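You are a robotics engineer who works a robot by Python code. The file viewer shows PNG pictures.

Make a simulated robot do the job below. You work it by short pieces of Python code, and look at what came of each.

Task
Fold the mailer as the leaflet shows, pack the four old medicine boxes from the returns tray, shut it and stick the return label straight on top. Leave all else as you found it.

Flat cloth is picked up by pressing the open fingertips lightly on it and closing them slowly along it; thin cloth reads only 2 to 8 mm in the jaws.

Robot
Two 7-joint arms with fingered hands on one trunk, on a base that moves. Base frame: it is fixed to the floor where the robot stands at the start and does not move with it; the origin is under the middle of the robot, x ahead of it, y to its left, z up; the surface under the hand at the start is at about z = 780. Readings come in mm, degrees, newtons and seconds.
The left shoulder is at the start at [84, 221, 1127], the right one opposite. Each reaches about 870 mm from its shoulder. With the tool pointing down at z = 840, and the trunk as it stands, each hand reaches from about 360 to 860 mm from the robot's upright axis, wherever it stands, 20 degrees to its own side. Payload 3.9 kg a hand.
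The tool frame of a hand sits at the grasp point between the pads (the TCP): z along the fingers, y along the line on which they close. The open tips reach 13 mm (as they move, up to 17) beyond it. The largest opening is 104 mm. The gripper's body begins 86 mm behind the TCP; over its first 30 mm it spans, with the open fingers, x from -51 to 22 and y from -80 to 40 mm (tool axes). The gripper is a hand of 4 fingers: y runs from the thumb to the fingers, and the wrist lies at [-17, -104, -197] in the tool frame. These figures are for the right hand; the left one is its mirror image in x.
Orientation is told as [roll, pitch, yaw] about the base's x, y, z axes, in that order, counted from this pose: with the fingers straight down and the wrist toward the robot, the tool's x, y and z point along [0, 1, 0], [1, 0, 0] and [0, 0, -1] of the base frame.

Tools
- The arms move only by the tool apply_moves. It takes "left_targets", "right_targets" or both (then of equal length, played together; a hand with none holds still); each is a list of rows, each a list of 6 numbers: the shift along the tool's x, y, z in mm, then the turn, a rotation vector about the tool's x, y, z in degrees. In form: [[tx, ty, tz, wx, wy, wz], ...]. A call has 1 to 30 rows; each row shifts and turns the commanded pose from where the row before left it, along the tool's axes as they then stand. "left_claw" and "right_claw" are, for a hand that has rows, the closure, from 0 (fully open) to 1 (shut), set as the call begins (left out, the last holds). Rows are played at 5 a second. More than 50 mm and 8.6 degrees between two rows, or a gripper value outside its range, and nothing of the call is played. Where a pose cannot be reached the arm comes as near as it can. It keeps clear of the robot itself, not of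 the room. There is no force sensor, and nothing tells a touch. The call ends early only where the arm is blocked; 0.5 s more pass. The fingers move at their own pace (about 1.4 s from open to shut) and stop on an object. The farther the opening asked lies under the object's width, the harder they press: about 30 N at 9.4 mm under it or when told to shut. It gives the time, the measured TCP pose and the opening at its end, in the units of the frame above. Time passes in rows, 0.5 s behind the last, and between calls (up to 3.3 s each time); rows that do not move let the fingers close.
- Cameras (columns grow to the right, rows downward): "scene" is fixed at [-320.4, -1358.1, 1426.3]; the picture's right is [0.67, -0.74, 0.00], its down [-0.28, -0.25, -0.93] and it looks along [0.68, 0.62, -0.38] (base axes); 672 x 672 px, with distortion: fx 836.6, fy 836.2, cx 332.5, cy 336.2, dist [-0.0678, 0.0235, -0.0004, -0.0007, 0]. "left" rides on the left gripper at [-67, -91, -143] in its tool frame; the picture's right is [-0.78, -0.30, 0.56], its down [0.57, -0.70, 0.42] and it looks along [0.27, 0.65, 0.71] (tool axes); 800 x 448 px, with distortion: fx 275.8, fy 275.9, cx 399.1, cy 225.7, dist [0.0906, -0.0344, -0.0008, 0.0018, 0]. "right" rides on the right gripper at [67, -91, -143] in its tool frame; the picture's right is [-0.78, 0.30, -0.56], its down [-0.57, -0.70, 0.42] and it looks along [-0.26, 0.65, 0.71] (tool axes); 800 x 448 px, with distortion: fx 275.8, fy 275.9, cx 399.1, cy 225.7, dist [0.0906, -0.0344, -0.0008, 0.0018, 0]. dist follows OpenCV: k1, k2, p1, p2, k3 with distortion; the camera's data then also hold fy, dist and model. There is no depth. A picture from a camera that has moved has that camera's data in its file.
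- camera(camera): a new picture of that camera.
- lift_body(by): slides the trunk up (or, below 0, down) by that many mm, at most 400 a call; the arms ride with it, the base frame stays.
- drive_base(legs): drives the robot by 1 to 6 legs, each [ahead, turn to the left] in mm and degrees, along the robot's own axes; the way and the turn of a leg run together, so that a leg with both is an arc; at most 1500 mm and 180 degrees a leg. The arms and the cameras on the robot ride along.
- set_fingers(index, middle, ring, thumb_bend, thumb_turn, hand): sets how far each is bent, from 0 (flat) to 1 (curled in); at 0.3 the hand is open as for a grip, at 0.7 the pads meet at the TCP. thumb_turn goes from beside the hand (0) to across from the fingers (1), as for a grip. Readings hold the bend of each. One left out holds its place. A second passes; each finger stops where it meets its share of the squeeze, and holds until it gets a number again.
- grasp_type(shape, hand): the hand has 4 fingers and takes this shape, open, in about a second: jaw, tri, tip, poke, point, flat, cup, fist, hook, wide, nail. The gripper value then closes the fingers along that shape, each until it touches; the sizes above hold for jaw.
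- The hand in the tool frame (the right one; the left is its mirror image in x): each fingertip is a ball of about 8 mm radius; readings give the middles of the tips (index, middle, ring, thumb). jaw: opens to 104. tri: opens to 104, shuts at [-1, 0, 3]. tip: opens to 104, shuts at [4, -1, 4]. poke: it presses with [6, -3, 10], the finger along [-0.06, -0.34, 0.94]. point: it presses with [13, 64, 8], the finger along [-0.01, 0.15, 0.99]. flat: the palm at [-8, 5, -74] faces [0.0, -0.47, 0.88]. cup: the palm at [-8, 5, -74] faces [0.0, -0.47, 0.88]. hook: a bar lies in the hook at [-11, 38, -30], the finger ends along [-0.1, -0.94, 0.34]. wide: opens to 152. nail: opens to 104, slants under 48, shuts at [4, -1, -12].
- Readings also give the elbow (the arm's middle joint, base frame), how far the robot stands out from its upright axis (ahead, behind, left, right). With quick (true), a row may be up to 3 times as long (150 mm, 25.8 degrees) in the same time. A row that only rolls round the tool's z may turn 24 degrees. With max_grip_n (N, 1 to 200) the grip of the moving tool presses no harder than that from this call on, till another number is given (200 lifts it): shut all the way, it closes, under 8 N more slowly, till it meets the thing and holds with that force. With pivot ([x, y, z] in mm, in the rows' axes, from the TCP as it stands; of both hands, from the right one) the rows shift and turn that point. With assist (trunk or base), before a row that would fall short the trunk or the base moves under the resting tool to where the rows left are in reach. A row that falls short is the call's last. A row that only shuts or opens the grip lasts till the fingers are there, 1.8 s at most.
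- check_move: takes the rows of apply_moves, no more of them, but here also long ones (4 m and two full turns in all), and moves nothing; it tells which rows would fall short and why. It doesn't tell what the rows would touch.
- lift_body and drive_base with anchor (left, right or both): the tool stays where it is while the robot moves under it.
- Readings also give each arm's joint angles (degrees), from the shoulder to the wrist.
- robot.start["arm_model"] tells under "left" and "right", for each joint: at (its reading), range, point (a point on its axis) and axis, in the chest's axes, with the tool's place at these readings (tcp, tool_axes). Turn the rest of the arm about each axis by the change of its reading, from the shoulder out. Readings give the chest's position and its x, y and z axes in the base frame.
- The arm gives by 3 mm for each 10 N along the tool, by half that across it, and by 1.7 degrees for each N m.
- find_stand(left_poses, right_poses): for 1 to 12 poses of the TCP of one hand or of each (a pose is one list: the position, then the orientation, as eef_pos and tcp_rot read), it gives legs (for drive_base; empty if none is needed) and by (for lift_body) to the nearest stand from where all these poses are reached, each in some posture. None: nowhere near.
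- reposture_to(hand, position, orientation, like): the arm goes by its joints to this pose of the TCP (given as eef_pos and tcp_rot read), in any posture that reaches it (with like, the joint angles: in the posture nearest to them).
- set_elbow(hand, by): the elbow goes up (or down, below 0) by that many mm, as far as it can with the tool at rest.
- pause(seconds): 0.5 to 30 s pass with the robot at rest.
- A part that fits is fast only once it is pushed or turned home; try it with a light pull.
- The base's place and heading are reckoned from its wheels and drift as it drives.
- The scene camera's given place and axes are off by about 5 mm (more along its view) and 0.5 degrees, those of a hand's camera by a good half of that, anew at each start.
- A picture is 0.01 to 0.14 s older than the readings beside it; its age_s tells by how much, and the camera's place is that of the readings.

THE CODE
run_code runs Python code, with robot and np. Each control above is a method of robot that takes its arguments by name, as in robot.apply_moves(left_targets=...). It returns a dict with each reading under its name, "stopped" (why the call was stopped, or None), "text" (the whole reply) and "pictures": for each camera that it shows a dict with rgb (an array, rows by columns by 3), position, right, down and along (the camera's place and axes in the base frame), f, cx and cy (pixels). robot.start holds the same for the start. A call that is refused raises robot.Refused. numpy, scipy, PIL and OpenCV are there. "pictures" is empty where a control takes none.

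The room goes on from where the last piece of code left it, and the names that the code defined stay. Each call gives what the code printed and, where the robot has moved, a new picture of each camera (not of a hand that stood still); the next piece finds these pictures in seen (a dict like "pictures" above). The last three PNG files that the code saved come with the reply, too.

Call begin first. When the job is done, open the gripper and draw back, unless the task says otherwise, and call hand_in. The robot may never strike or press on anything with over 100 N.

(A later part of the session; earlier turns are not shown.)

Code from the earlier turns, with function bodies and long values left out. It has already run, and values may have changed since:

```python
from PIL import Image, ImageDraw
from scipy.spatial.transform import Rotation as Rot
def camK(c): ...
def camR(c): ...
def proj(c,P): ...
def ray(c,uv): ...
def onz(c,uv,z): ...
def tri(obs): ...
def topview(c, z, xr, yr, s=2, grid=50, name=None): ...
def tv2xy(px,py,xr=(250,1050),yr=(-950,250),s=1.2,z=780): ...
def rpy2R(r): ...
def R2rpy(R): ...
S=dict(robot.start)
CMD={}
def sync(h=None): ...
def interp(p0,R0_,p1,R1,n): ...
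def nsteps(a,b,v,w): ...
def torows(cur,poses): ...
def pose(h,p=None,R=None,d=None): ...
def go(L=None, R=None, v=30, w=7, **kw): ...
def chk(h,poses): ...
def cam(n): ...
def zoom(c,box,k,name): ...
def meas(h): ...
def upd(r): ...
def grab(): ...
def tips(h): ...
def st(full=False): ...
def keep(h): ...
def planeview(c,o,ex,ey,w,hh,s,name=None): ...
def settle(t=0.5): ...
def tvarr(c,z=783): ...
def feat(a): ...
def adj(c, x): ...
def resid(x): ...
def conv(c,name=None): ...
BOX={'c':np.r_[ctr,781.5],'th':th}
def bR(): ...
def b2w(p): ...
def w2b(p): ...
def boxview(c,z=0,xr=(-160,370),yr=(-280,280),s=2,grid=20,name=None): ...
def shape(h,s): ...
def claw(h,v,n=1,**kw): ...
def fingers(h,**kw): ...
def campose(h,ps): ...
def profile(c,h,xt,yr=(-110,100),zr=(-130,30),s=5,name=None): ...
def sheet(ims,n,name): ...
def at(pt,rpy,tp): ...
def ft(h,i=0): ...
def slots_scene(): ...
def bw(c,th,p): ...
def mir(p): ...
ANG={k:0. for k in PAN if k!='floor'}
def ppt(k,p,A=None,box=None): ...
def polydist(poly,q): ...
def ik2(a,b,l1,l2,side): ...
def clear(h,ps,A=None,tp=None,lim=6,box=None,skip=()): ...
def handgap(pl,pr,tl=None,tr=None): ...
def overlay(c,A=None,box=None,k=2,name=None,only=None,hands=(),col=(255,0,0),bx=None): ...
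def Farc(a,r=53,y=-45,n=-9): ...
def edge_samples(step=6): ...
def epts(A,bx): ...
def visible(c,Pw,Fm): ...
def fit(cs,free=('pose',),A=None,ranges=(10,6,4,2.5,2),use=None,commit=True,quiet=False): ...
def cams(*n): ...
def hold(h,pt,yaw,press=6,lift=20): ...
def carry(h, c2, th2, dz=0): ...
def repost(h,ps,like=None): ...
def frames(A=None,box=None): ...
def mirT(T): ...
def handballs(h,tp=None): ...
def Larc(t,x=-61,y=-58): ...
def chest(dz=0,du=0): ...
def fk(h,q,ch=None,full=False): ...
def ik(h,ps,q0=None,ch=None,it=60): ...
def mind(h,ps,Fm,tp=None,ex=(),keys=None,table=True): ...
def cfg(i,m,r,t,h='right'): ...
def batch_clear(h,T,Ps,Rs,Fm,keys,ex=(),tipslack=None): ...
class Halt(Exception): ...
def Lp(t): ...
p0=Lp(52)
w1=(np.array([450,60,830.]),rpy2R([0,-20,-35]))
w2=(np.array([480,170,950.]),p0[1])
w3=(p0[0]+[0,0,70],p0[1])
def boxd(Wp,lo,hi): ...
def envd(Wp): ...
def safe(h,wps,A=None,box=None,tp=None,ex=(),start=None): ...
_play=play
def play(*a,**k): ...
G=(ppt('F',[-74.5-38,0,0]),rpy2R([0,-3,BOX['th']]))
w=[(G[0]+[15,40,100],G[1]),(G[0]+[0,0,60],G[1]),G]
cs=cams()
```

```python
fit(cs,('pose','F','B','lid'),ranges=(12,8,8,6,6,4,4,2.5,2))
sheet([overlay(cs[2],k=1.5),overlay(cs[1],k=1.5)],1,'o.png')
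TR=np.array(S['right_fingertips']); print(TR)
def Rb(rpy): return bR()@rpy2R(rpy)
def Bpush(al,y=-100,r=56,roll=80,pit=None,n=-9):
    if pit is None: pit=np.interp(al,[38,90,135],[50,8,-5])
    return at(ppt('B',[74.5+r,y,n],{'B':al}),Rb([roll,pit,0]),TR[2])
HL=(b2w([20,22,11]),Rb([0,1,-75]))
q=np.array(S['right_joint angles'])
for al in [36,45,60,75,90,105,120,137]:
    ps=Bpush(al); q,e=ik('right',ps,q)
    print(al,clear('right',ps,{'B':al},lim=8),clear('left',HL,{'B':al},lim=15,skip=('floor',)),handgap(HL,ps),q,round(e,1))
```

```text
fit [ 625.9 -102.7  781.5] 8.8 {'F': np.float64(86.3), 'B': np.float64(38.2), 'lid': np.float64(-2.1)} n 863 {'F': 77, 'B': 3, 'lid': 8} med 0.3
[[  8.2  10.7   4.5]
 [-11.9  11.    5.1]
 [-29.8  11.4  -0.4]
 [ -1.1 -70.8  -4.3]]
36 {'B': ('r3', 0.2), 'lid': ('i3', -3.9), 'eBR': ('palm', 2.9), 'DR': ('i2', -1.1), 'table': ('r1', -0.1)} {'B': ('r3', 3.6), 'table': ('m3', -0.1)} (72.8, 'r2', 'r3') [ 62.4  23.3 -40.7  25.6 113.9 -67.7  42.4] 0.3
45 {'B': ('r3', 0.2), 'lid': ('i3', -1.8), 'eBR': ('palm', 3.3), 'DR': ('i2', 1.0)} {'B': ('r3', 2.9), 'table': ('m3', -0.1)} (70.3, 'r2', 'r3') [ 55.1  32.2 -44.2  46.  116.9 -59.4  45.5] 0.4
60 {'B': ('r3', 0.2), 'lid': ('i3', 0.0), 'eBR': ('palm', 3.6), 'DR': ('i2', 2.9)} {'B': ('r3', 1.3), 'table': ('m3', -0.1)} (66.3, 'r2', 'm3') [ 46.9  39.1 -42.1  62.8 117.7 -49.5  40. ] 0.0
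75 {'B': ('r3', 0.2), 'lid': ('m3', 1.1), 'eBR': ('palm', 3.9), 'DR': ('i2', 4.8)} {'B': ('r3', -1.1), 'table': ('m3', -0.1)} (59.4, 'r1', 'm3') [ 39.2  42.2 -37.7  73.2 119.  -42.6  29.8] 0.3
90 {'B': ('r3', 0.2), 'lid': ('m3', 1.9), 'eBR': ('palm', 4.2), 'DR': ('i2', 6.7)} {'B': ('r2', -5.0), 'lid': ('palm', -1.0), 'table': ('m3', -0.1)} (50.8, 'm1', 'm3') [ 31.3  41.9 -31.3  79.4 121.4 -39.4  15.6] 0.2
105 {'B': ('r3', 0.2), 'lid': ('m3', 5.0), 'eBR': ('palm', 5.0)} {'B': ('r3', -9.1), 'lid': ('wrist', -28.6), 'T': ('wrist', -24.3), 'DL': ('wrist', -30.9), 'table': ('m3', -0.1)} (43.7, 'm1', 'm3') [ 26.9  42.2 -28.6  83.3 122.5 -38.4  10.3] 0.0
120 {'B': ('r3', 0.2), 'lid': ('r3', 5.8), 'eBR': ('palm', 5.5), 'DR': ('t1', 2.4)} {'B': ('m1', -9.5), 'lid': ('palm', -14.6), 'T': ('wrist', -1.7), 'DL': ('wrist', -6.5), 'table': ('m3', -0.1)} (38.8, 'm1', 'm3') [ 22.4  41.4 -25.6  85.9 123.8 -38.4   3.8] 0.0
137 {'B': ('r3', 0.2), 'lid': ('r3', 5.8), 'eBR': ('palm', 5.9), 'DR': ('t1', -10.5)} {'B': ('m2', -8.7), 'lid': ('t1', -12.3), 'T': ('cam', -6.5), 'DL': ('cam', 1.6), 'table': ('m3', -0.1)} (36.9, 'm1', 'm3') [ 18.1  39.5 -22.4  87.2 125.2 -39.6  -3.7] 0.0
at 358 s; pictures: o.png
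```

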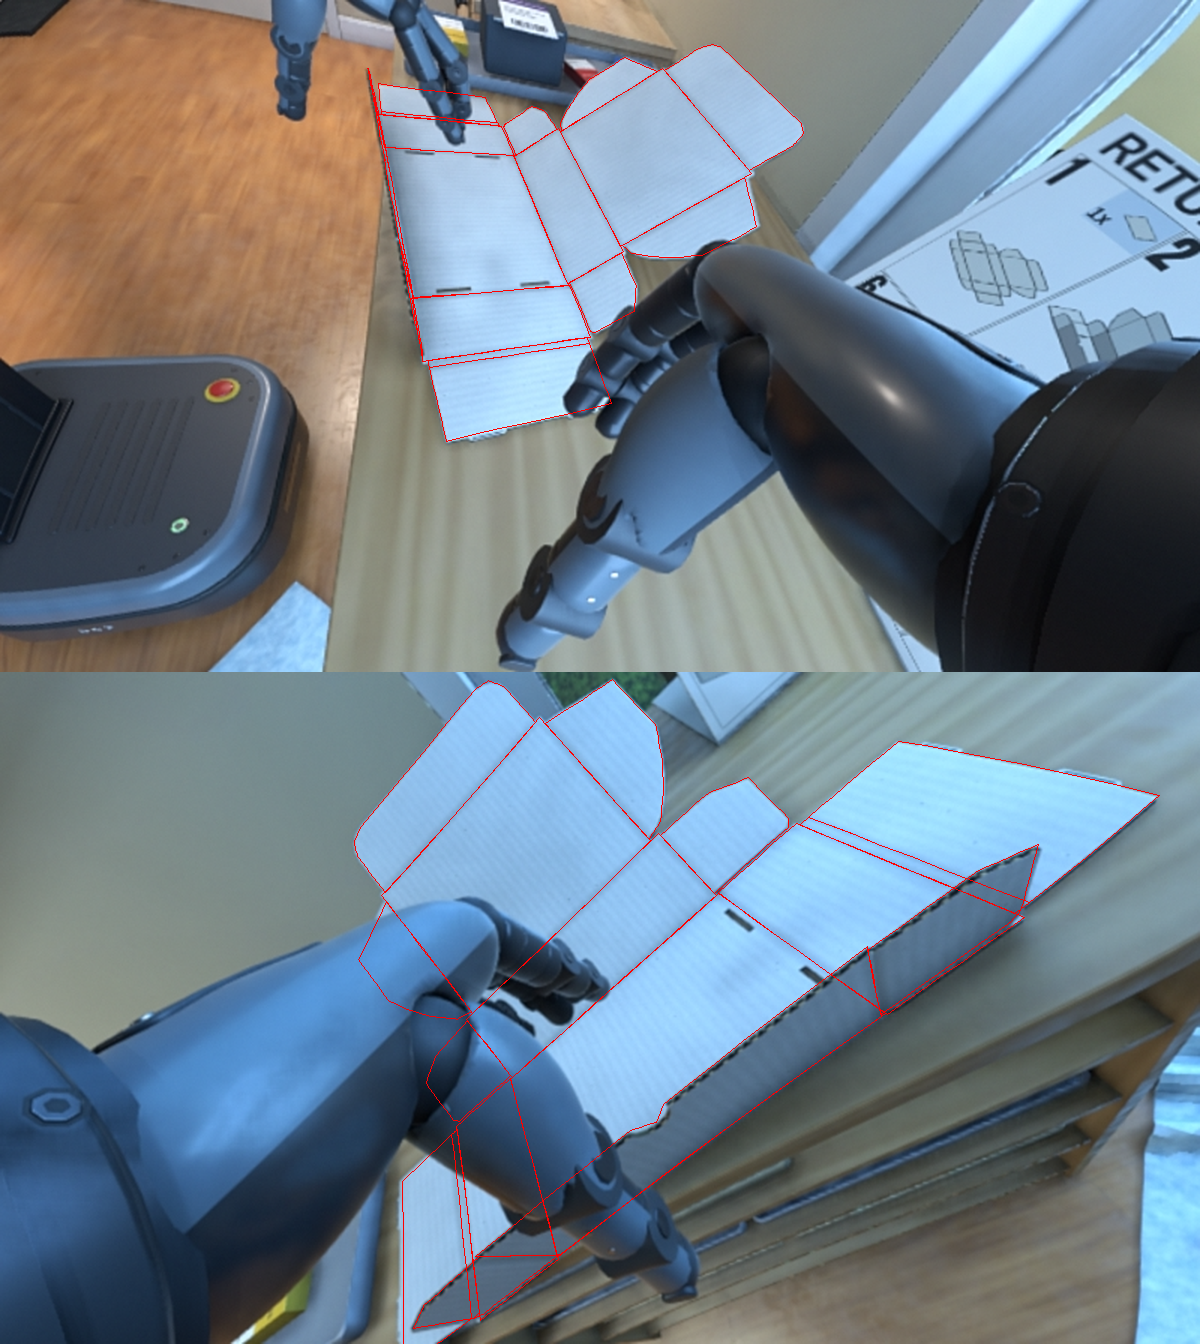

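```python
TL=np.array(S['left_fingertips'])
def leanhold(h,mid,yaw,lean,T):
    # index and thumb tips level at 9.5 mm over the board, hand leaning about the line between them
    R=Rb([0,1,yaw]); a=R@(T[0]-T[3]); a[2]=0; a/=np.linalg.norm(a); R=Rot.from_rotvec(a*np.radians(lean)).as_matrix()@R
    d=R@(T[0]-T[3]); n=np.cross(a,[0,0,1]); R=Rot.from_rotvec(n*-np.arcsin((d[2]+1)/np.linalg.norm(d))).as_matrix()@R
    return at(b2w([mid[0],mid[1],9.5]),R,(T[0]+T[3])/2)
for lean in [-22,22]:
    HL=leanhold('left',(-18,25),-80,lean,TL); print(lean,R2rpy(HL[1]),w2b(HL[0]+TL@HL[1].T))
    for al in [90,110,115]: print(al,clear('left',HL,{'B':al},lim=15,skip=('floor',)),handgap(HL,Bpush(al)),ik('left',HL))
def Bpush(al,y=-104,n=-9):
    r=np.interp(al,[38,70,135],[62,56,54]); pit=np.interp(al,[38,90,135],[47,5,-20]); ro=np.interp(al,[38,90,135],[77,78,74])
    return at(ppt('B',[74.5+r,y,n],{'B':al}),Rb([ro,pit,np.interp(al,[38,90],[-4,0])]),TR[2])
q=np.array(S['right_joint angles'])
for al in [33,38,45,60,75,90,105,120,137]:
    ps=Bpush(al); q,e=ik('right',ps,q)
    print(al,clear('right',ps,{'B':max(al,38)},lim=10),q,round(e,1),fk('right',q,full=True)[3][3])
```

```text
-22 [-22.   2. -72.] [[-14.4 -33.9   9. ]
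 [  6.5 -33.5  -0.4]
 [ 30.2 -30.1  -5.3]
 [-21.6  83.9  10. ]]
90 {'B': ('palm', 5.0), 'lid': ('wrist', -15.9), 'T': ('wrist', -3.0), 'DL': ('wrist', -30.8), 'table': ('r3', -11.8)} (67.6, 'm1', 't3') (array([ 51.4,  37.9, -55.4,  83.1,  97.6, -65.1, -25.4]), 0.06772073163495429)
110 {'B': ('r1', -9.4), 'lid': ('wrist', -18.2), 'DL': ('wrist', -15.3), 'table': ('r3', -11.8)} (57.7, 'm1', 'm3') (array([ 51.4,  37.9, -55.4,  83.1,  97.6, -65.1, -25.4]), 0.06772073163495429)
115 {'B': ('r1', -10.0), 'lid': ('palm', -16.0), 'T': ('cam', 12.7), 'DL': ('wrist', -4.3), 'table': ('r3', -11.8)} (54.5, 'm1', 'm3') (array([ 51.4,  37.9, -55.4,  83.1,  97.6, -65.1, -25.4]), 0.06772073163495429)
22 [ 21.8  -2.4 -71.2] [[-13.  -33.8   9. ]
 [  8.6 -33.   16.7]
 [ 28.9 -29.5  29.8]
 [-23.   83.8  10. ]]
90 {'table': ('i3', 2.5)} (54.7, 'm1', 't3') (array([ 50.2,  53.6, -78.2, 114.3,  30.2, -37.3,  12.7]), 0.03179519793634012)
110 {'table': ('i3', 2.5)} (50.3, 'm1', 't3') (array([ 50.2,  53.6, -78.2, 114.3,  30.2, -37.3,  12.7]), 0.03179519793634012)
115 {'table': ('i3', 2.5)} (50.0, 'm1', 't3') (array([ 50.2,  53.6, -78.2, 114.3,  30.2, -37.3,  12.7]), 0.03179519793634012)
33 {'B': ('r3', 5.6), 'lid': ('i3', 1.2), 'eBR': ('r3', 8.2), 'DR': ('i2', 2.4), 'table': ('r1', 2.6)} [ 57.8  28.4 -42.5  38.7 112.2 -61.2  47.2] 0.0 [ 417.1 -401.3 1042.8]
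38 {'B': ('r3', 0.2), 'lid': ('i3', -4.2), 'eBR': ('r3', 3.9), 'DR': ('i2', -3.0), 'table': ('r1', 7.4)} [ 56.7  30.2 -43.   42.8 112.2 -60.4  49.3] 0.0 [ 413.3 -411.3 1041. ]
45 {'B': ('r3', 0.2), 'lid': ('i3', -3.3), 'eBR': ('r3', 3.9), 'DR': ('i2', -2.0)} [ 52.1  34.7 -42.8  53.5 112.3 -55.2  48.5] 0.2 [ 397.6 -438.1 1030.4]
60 {'B': ('r3', 0.2), 'lid': ('i3', -1.5), 'eBR': ('r3', 3.9), 'DR': ('i2', 0.1)} [ 44.4  40.  -40.1  67.5 112.6 -46.8  41.4] 0.0 [ 368.2 -472.2 1013.2]
75 {'B': ('r3', 0.2), 'lid': ('i3', 0.2), 'eBR': ('r3', 3.9), 'DR': ('i2', 2.2)} [ 36.8  41.8 -35.2  75.9 114.4 -41.5  29.5] 0.3 [ 339.9 -489.8  994.1]
90 {'B': ('r3', 0.2), 'lid': ('m3', 1.1), 'eBR': ('r3', 3.9), 'DR': ('i2', 4.2)} [ 29.4  40.5 -28.3  80.3 117.8 -40.3  13.7] 0.3 [ 312.7 -493.5  970.8]
105 {'B': ('r3', 0.2), 'lid': ('m3', 2.9), 'eBR': ('r3', 3.9), 'DR': ('m3', 6.9)} [ 23.8  39.5 -24.2  84.5 119.  -39.3   3.2] 0.1 [ 289.4 -495.8  954.9]
120 {'B': ('r3', 0.2), 'lid': ('m3', 4.7), 'eBR': ('r3', 3.9), 'DR': ('m3', 8.6)} [ 18.4  36.8 -19.6  86.9 120.6 -40.1  -8.7] 0.1 [ 266.5 -490.7  937.2]
137 {'B': ('r3', 0.2), 'lid': ('m3', 6.9), 'eBR': ('r3', 3.9), 'DR': ('t1', 0.4)} [ 13.6  32.8 -15.   87.4 122.5 -42.8 -21.9] 0.0 [ 244.7 -478.7  919. ]
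at 358 s; pictures: none, as the robot has not moved
```

```python
HL=leanhold('left',(-14,22),-80,20,TL)
w=[pose('left',d=[30,10,25]),(HL[0]+[0,0,95],HL[1]),(HL[0]+[0,0,12],HL[1])]; print(safe('left',w))
p0=Bpush(33); wr=[(Bpush(33,y=-240)[0]+[0,0,60],p0[1]),Bpush(33,y=-210),p0]; print(safe('right',wr),chk('right',wr))
go(L=w,v=25); go(L=(HL[0]+[0,0,-7],HL[1]),v=5)
go(R=wr[:2],v=25); st(True)
cs=cams(); fit(cs,('pose','F','B','lid'))
print(safe('right',Bpush(33),start=meas('right')))
```

```text
((13.0, 'floor', 'i3', 2), (192.7, 'tray', 't3', 2))
((1.5, 'DR', 'i3', 2), (47.4, 'leaf', 'i1', 1)) right hand would fall short: row 1, 2, 3 (row 1: the arm is stretched; short by 80.0 mm and 43.0 degrees; another posture of the arm reaches the last pose; with assist the robot looks for a place from which the rows are in reach)
right fingertips at the last pose, as now bent (base frame): [[659.0, -480.0, 832.0], [645.0, -479.0, 820.0], [630.0, -483.0, 808.0], [598.0, -469.0, 887.0]]
Traceback (most recent call last):
  File "code54", line 6, in <module>
    go(R=wr[:2],v=25); st(True)
    ~~^^^^^^^^^^^^^^^
  File "code4", line 64, in go
    return play(T.get('left'),T.get('right'),**kw)
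  File "code49", line 21, in play
    r=_play(*a,**k)
  File "code48", line 13, in play
    if 'fall short' in tx or 'in reach' not in tx: raise Halt('not played (chunk %d): '%i+tx[:500])
                                                   ^^^^^^^^^^^^^^^^^^^^^^^^^^^^^^^^^^^^^^^^^^^^^^^^
Halt: not played (chunk 0): right hand would fall short: row 9, 10, 12, 16, 17 (row 9: the arm is stretched; short by 6.0 mm and 3.0 degrees; the last pose is in reach with the trunk moved by -100.0 mm; with assist the robot looks for a place from which the rows are in reach)
right fingertips at the last pose, as now bent (base frame): [[631.0, -582.0, 832.0], [617.0, -582.0, 820.0], [602.0, -586.0, 808.0], [570.0, -571.0, 888.0]]
at 363 s; pictures: scene, left
```

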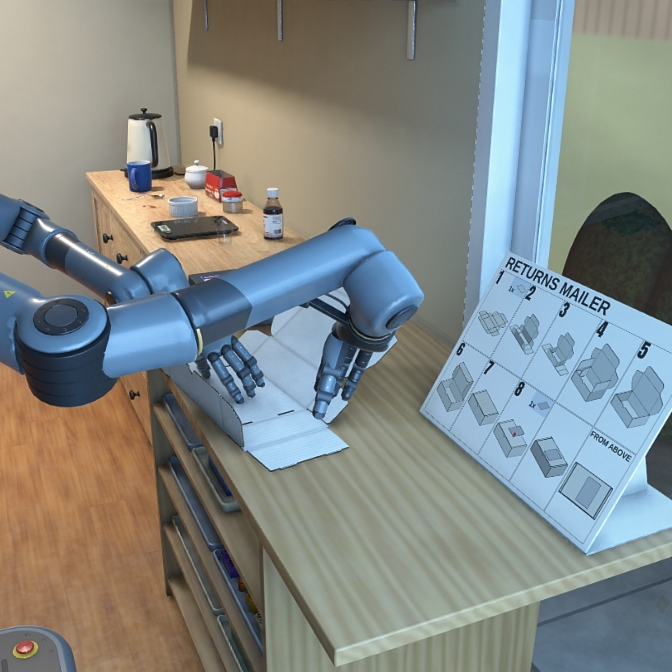

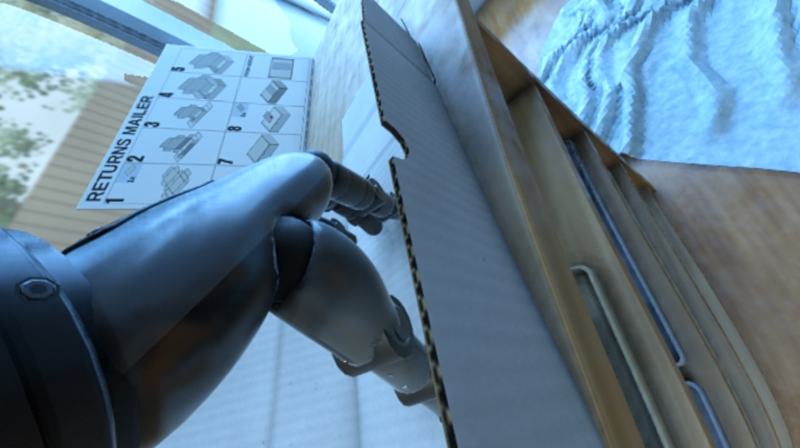

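```python
go(L=pose('left',d=[0,0,14]),v=7)
go(R=pose('right',d=[0,0,30]))
upd(robot.lift_body(by=-80,anchor='left')); sync(); st(True)
go(L=(HL[0]+[0,0,-7],HL[1]),v=5)
wr=[(Bpush(33,y=-215)[0]+[-60,0,70],Rb([70,35,0])),Bpush(33,y=-205),p0]; print(safe('right',wr))
go(R=wr[:2],v=25); st(True)
cs=cams(); fit(cs,('pose','F','B','lid'))
print(safe('right',Bpush(33),start=meas('right')))
```

```text
left [613.5 -82.  801.1] [ 19.6  -2.3 -71.3] err [0. 0. 0.] [0. 0. 0.] w 99.7 jaw [0.33, 0.3, 0.3, 0.32, 0.98]
   joints [48.3, 54.1, -61.2, 121.2, 47.1, -51.0, 1.0] elbow [339.7 304.5 977.6] 
   tips [[622.1, -137.9, 795.8], [643.8, -135.2, 803.9], [663.8, -128.5, 816.2], [594.1, -25.3, 797.5]]
right [ 660.5 -430.7  882. ] [20.   0.1 60.1] err [0. 0. 0.] [0. 0. 0.] w 67.9 fingers [0.68, 0.68, 0.68, 0.11, 0.97]
   joints [47.6, 66.1, -29.2, 75.7, 113.0, -88.1, -36.4] elbow [ 328.7 -561.5 1032. ] 
   tips [[657.8, -416.8, 880.6], [674.1, -425.9, 873.1], [690.5, -434.9, 872.2], [626.5, -494.1, 885.2]]
t 366.2 base [16.0, -131.4, -23.0] chest [  69.3 -113.8 1073.5] stopped None
((1.5, 'DR', 'i3', 2), (48.0, 'leaf', 'i1', 1))
left [613.5 -85.7 794. ] [ 20.2  -2.2 -71.4] err [-0.1 -2.5  6.3] [ 0.2 -0.4 -0.2] w 93.8 jaw [0.32, 0.3, 0.3, 0.36, 0.98]
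   joints [47.6, 53.3, -61.9, 120.4, 45.3, -50.4, 0.9] elbow [341.8 301.6 974. ] 
   tips [[623.2, -143.9, 789.3], [643.7, -139.0, 796.9], [663.6, -132.4, 809.4], [595.2, -29.7, 790.2]]
right [ 799.6 -275.8  833.1] [77.3 46.9  5. ] err [-0.3  1.2 -1.9] [ 0.2 -0.1 -0. ] w 67.9 fingers [0.68, 0.68, 0.68, 0.11, 0.97]
   joints [65.3, 34.4, -37.9, 28.0, 113.8, -75.1, 43.0] elbow [ 430.1 -419.5 1014.3] 
   tips [[811.5, -268.6, 830.1], [797.6, -273.6, 816.4], [786.9, -283.9, 805.0], [750.9, -283.8, 885.5]]
t 371.3 base [16.0, -131.3, -23.0] chest [  67.7 -114.2 1073.6] stopped None
fit [ 625.8 -104.3  781.5] 8.98 {'F': np.float64(86.6), 'B': np.float64(40.3), 'lid': np.float64(-4.0)} n 444 {'F': 33, 'B': 1, 'lid': 7} med 0.43
((0.7, 'table', 'r1', 0), (48.2, 'leaf', 'i1', 0))
at 373 s; pictures: scene, right, left
```

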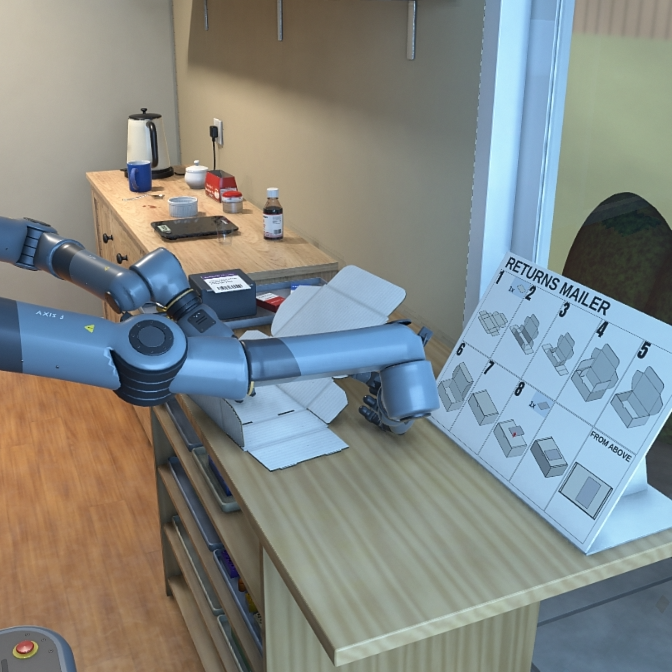

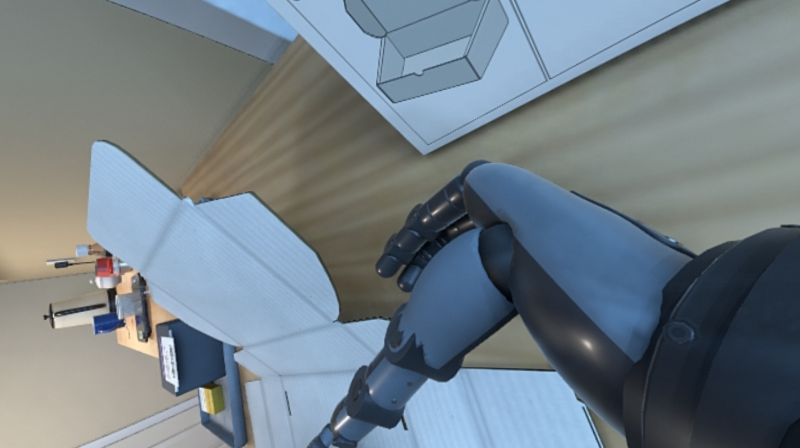

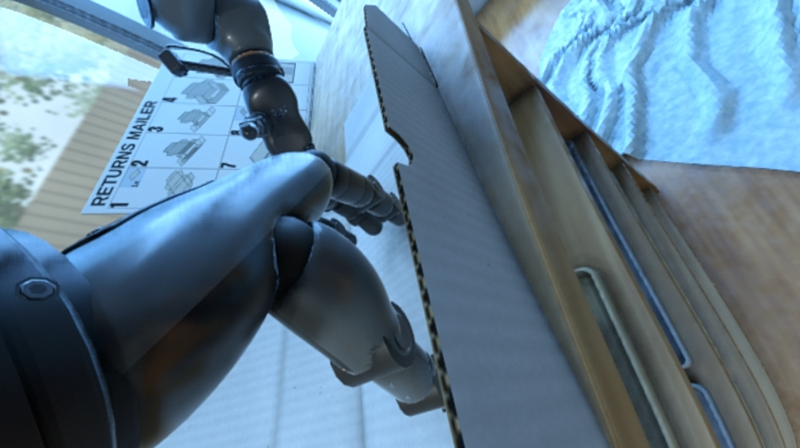

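```python
fingers('right',index=0.63,middle=0.66); print(S['right_fingertips'])
go(R=(Bpush(33)[0]+[0,0,1.5],Bpush(33)[1]),v=10); st()
im0=Image.fromarray(cam('right')['rgb'])
go(R=[Bpush(a) for a in range(37,94,4)],v=8,w=3); st(True)
cs=cams(); fit(cs,('pose','B','lid'),{'B':88,'lid':0},ranges=(15,10,8,6,4,2.5,2))
sheet([overlay(cs[0],box=(100,150,460,500),k=3),overlay(cs[2],k=1.35),im0],1,'o.png')
```

```text
[[7.4, 16.3, 3.9], [-11.1, 12.6, 3.9], [-29.8, 11.4, -0.4], [-1.0, -71.9, -3.6]]
left [613.2 -85.6 796.3] [ 20.3  -2.8 -71.6] err [-0.4 -2.4  8.6] [-0.4 -0.7 -0.4] w 90.8 jaw [0.36, 0.3, 0.3, 0.4, 0.98]
right [ 784.3 -178.2  838.2] [77.2 46.9  5.1] err [-0.2  0.1  1.7] [ 0.1 -0.1 -0. ] w 74.4 fingers [0.63, 0.66, 0.68, 0.1, 0.97]
t 380.4 base [16.0, -131.4, -23.0] chest [  66.7 -114.9 1070.9] stopped None
left [613.2 -85.6 796.3] [ 20.1  -2.9 -71.6] err [-0.4 -2.4  8.6] [-0.5 -0.5 -0.4] w 90.4 jaw [0.36, 0.3, 0.3, 0.4, 0.98]
   joints [47.5, 53.4, -61.6, 120.7, 45.5, -50.0, 1.0] elbow [340.3 303.4 969.5] 
   tips [[620.2, -138.0, 790.6], [643.2, -138.9, 799.9], [663.1, -132.3, 812.4], [595.6, -31.4, 792.8]]
right [ 712.8 -188.7  865.8] [77.7  3.3  8.5] err [ 1.8  0.6 -0.2] [-0.  -0.  -0.5] w 74.8 fingers [0.63, 0.7, 0.69, 0.1, 0.97]
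   joints [31.7, 48.7, -29.1, 91.8, 115.7, -36.0, 25.6] elbow [ 316.2 -524.2  921.2] 
   tips [[728.7, -180.3, 872.1], [722.8, -187.5, 853.4], [721.0, -192.8, 835.4], [642.3, -203.0, 869.7]]
t 387.5 base [16.0, -131.4, -23.0] chest [  67.7 -114.8 1071.9] stopped None
fit [ 624.8 -103.8  781.5] 9.25 {'B': np.float64(88.6), 'lid': np.float64(-0.3)} n 501 {'B': 1, 'lid': 5} med 0.52
at 389 s; pictures: scene, right
```

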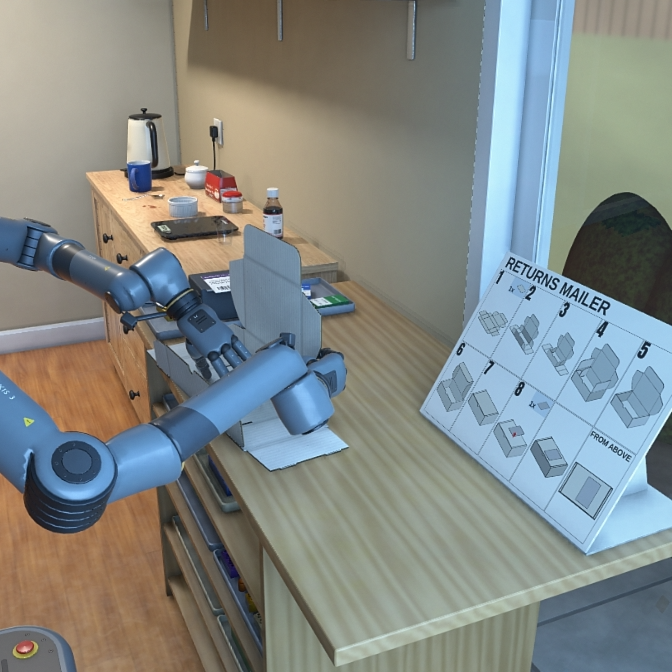

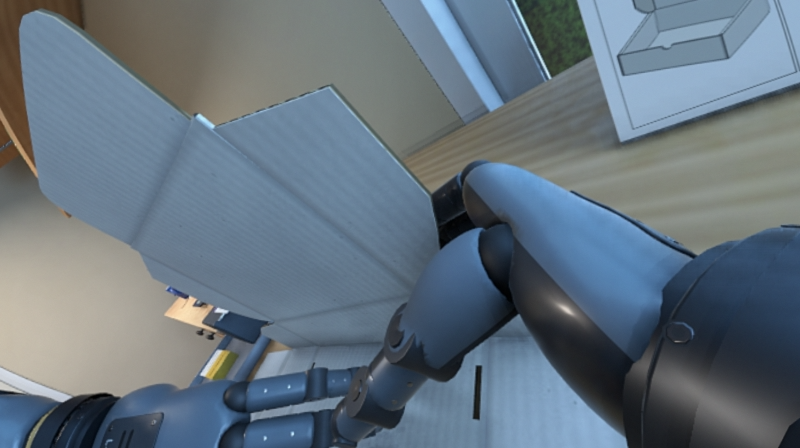

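```python
print([ (a,clear('left',meas('left'),{'B':a},lim=40,skip=('floor','F','eFL','SL'))) for a in [113,120,125,130]])
go(R=[Bpush(a) for a in range(97,118,4)],v=8,w=3); st()
cs=cams(); fit(cs,('pose','B','lid'),{'B':112,'lid':0},ranges=(15,10,8,6,4,2.5,2))
overlay(cs[0],box=(100,150,460,500),k=3,name='o1.png'); overlay(cs[2],k=1.35,name='o2.png')
```

```text
[(113, {'B': ('r2', 15.1), 'lid': ('palm', 12.5), 'T': ('wrist', 17.9), 'DL': ('wrist', 20.0), 'table': ('i3', 2.6)}), (120, {'B': ('r2', 7.0), 'lid': ('wrist', -6.5), 'T': ('wrist', -9.2), 'DL': ('wrist', -4.1), 'table': ('i3', 2.6)}), (125, {'B': ('r2', 1.3), 'lid': ('wrist', -23.9), 'T': ('wrist', -26.9), 'DL': ('wrist', -19.8), 'table': ('i3', 2.6)}), (130, {'B': ('r2', -4.5), 'lid': ('wrist', -36.1), 'T': ('wrist', -36.2), 'DL': ('wrist', -27.1), 'table': ('i3', 2.6)})]
left [613.3 -85.7 796.3] [ 20.1  -2.8 -71.7] err [-0.4 -2.5  8.6] [-0.4 -0.5 -0.5] w 89.8 jaw [0.36, 0.3, 0.3, 0.4, 0.98]
right [ 683.3 -190.9  860.7] [ 75.6 -10.1   8.7] err [2.  1.2 1. ] [ 0.  -0.1 -0.5] w 74.8 fingers [0.63, 0.67, 0.66, 0.1, 0.97]
t 393.4 base [16.0, -131.4, -23.0] chest [  68.7 -114.2 1073.1] stopped None
fit [ 624.8 -103.7  781.5] 9.14 {'B': np.float64(115.8), 'lid': np.float64(-2.9)} n 423 {'B': 0, 'lid': 7} med 0.49
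at 395 s; pictures: scene, right, o1.png, o2.png
```

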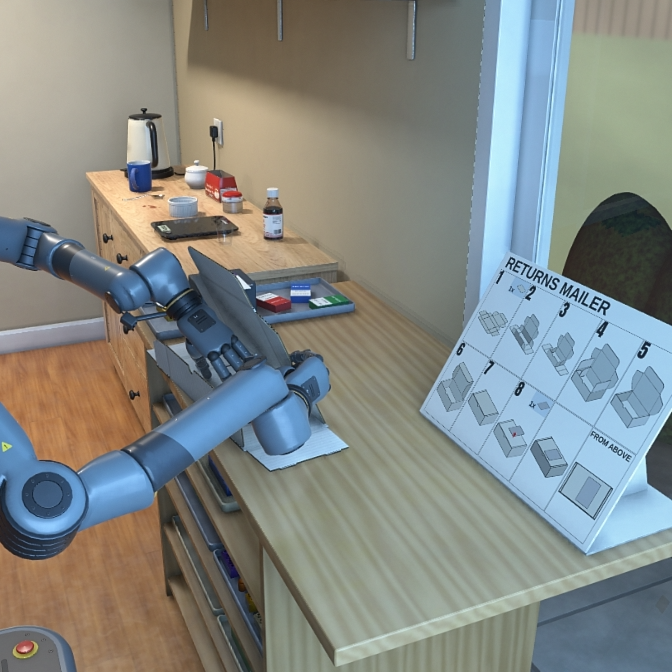

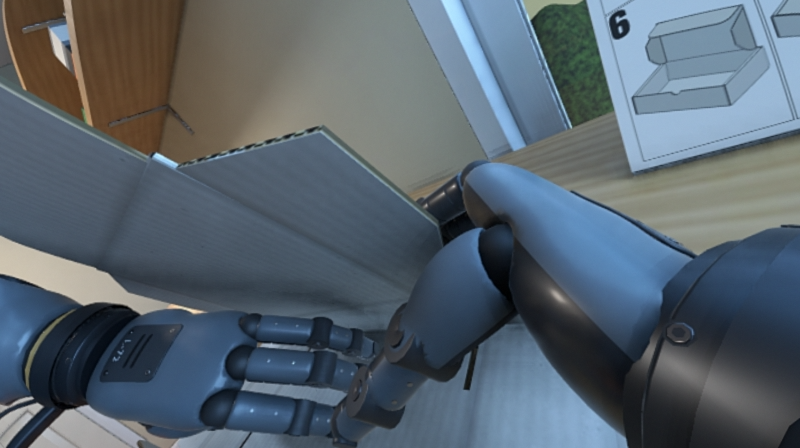

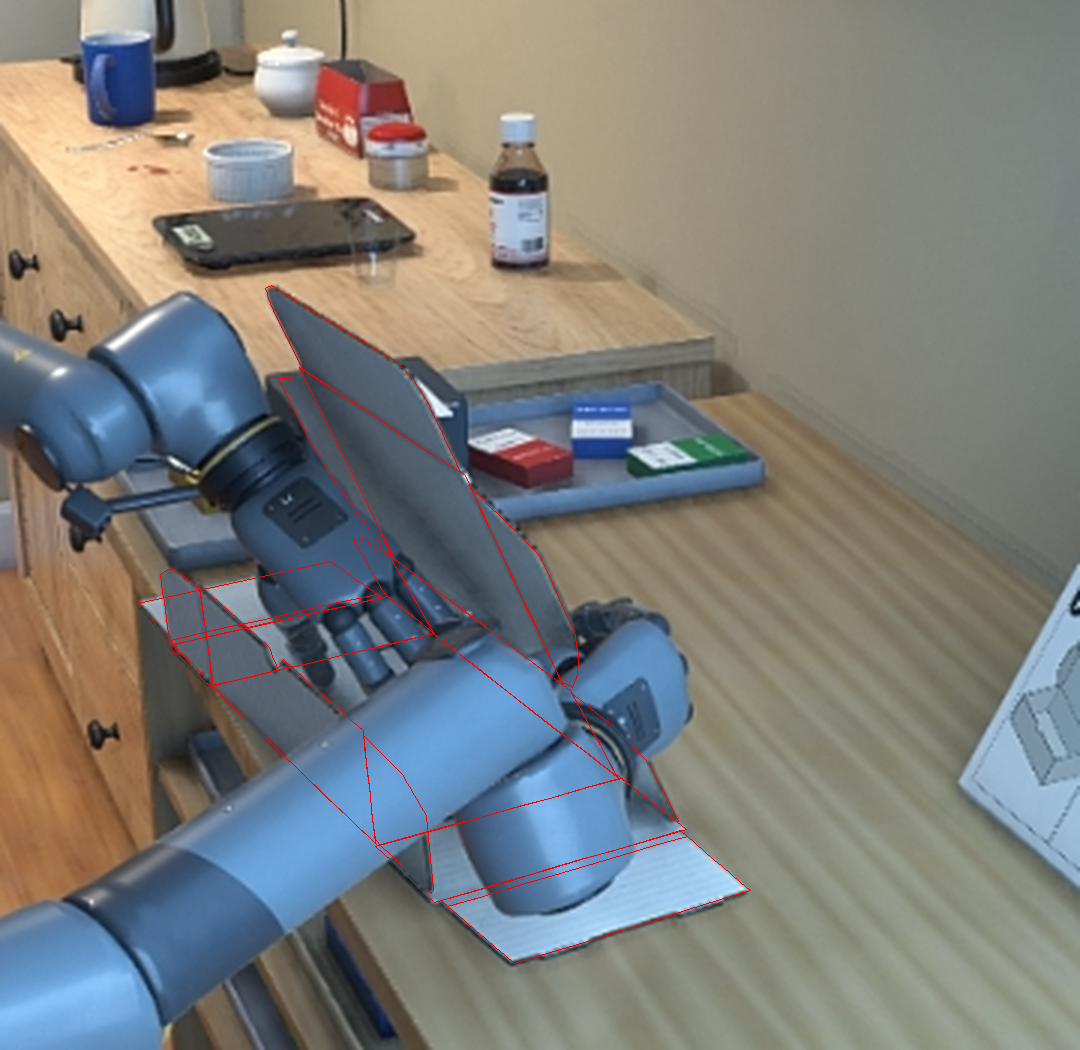

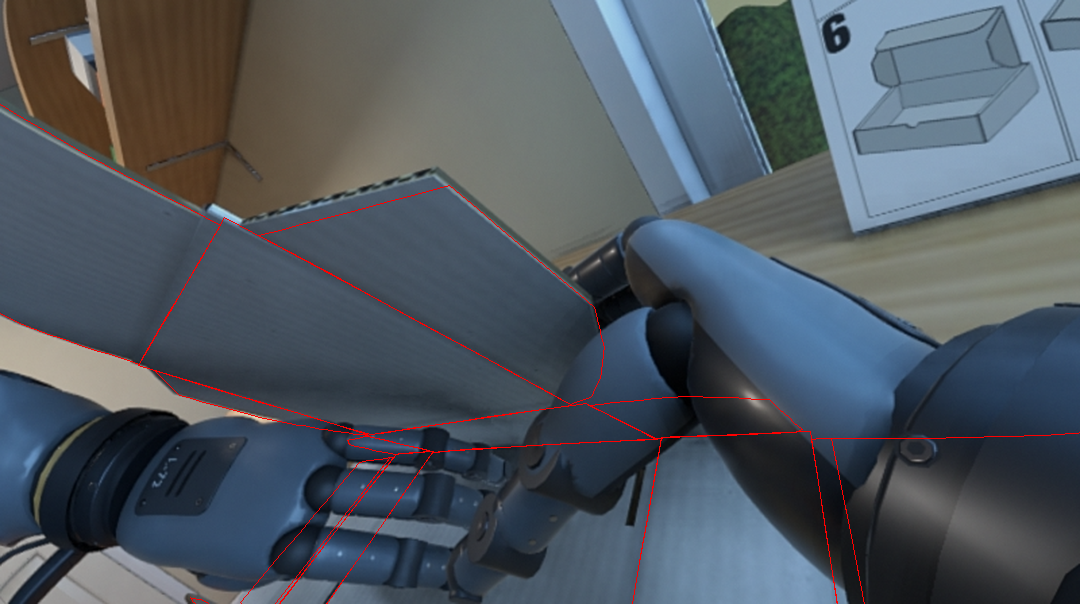

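```python
go(R=pose('right',d=[0,0,-2]))
go(L=pose('left',d=[-2,0,13]),v=3); st()
cs=cams(); fit(cs,('pose','B','lid'),ranges=(15,10,8,6,4,2.5,2))
overlay(cs[0],box=(100,150,460,500),k=3,name='o1.png')
```

```text
left [611.5 -84.  801.9] [ 19.9  -2.1 -71.4] err [-0.1 -0.9  1.2] [ 0.2 -0.1 -0.2] w 101.2 jaw [0.34, 0.3, 0.3, 0.3, 0.98]
right [ 683.3 -190.4  857.6] [75.8 -9.8  8.8] err [ 2.1  1.6 -0.1] [ 0.2  0.2 -0.4] w 74.9 fingers [0.63, 0.67, 0.7, 0.09, 0.97]
t 400.5 base [16.0, -131.4, -23.0] chest [  68.6 -115.5 1072.5] stopped None
fit [ 627.7 -101.1  781.5] 10.77 {'B': np.float64(110.1), 'lid': np.float64(10.5)} n 175 {'B': 0, 'lid': 0} med 0.65
at 401 s; pictures: scene, right, left, o1.png
```

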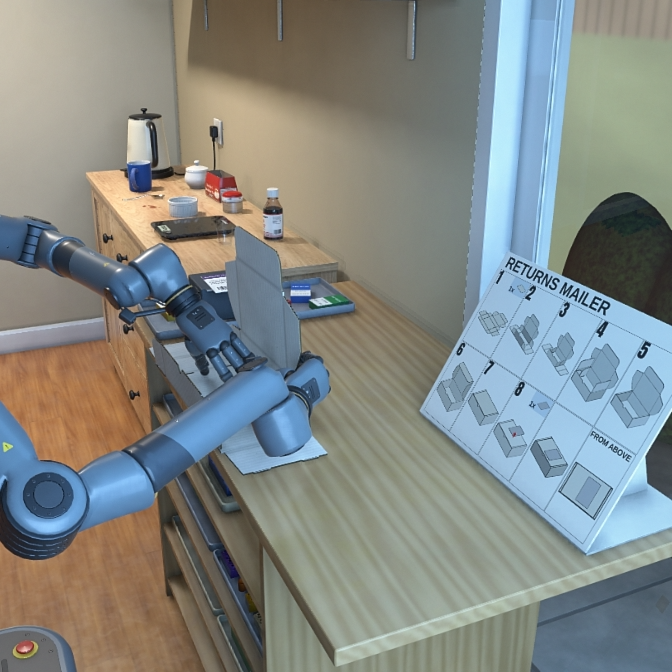

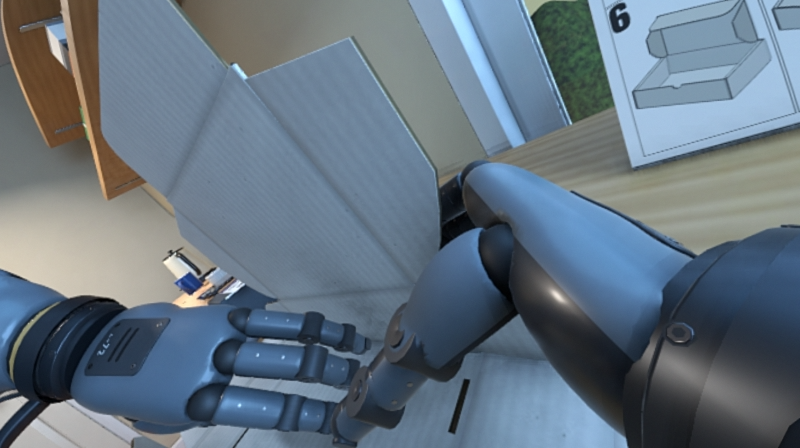

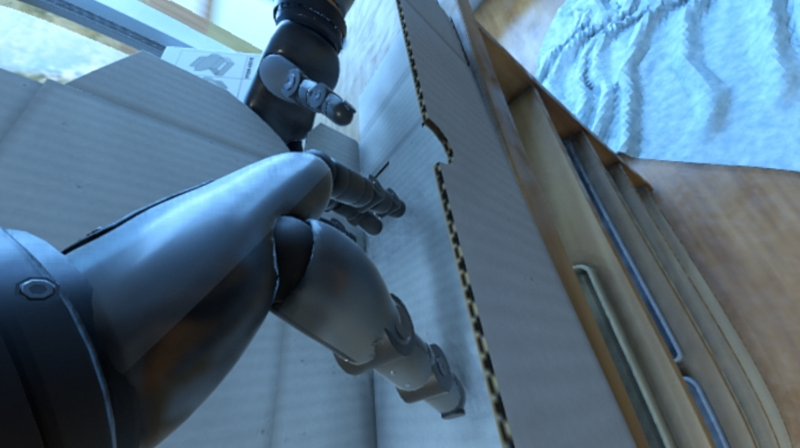

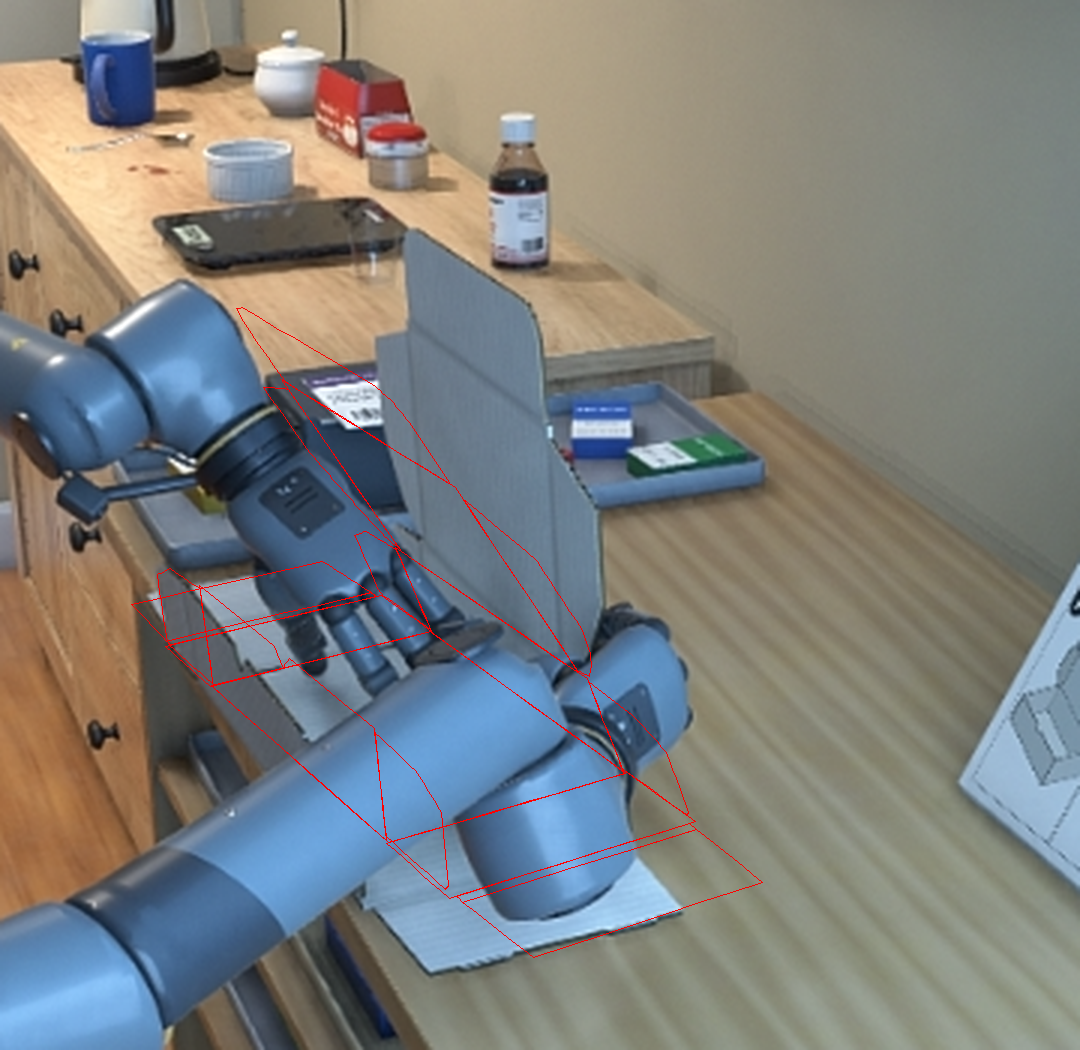

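```python
BOX.update(c=np.array([608,-106,781.5]),th=4.)
fit(cs,('pose','B','lid','F'),{'B':95,'lid':-2},ranges=(15,12,10,8,6,6,4,2.5,2))
overlay(cs[0],box=(100,150,460,500),k=3,name='o1.png')
print(w2b(tips('right')),w2b(tips('left')))
go(R=[Bpush(a) for a in range(90,51,-6)],v=8,w=3)
ANG.update(B=70.,lid=-2.)
w=[pose('left',d=[0,0,80]),pose('left',d=[-30,120,120])]; print(safe('left',w)); go(L=w,v=20); st()
cs=cams(); fit(cs,('pose','B','lid','F'),ranges=(15,12,10,8,6,6,4,2.5,2))
overlay(cs[0],box=(100,150,460,500),k=3,name='o2.png');overlay(cs[1],k=1.5,name='o3.png')
```

```text
fit [ 609.1 -101.1  781.5] 3.74 {'B': np.float64(94.4), 'lid': np.float64(-2.5), 'F': np.float64(86.5)} n 499 {'B': 1, 'lid': 8, 'F': 67} med 0.39
[[  82.8  -86.4   85.9]
 [  83.   -92.3   67.1]
 [  82.7  -99.7   48.4]
 [  -2.  -103.9   63.8]] [[  8.  -38.7  14. ]
 [ 30.2 -38.2  23.1]
 [ 50.6 -33.   35.5]
 [-11.3  74.9  17.7]]
((15.3, 'floor', 'i3', 0), (125.5, 'tray', 't3', 1))
left [581.7  36.7 919.7] [ 19.9  -2.1 -71.4] err [ 0.  -0.2 -1. ] [ 0.2 -0.1 -0.2] w 103.6 jaw [0.3, 0.3, 0.3, 0.3, 0.98]
right [ 739.  -189.7  851.1] [77.3 34.2  0.7] err [ 0.2  0.5 -2.4] [-0.   0.1 -0.3] w 74.9 fingers [0.63, 0.67, 0.7, 0.09, 0.97]
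t 408.1 base [16.0, -131.4, -23.0] chest [  68.1 -113.2 1072.9] stopped None
fit [ 617.3 -103.7  781.5] 7.26 {'B': np.float64(87.8), 'lid': np.float64(-24.1), 'F': np.float64(87.1)} n 571 {'B': 3, 'lid': 1, 'F': 54} med 0.52
at 408 s; pictures: scene, right, left, o1.png, o2.png, o3.png
```

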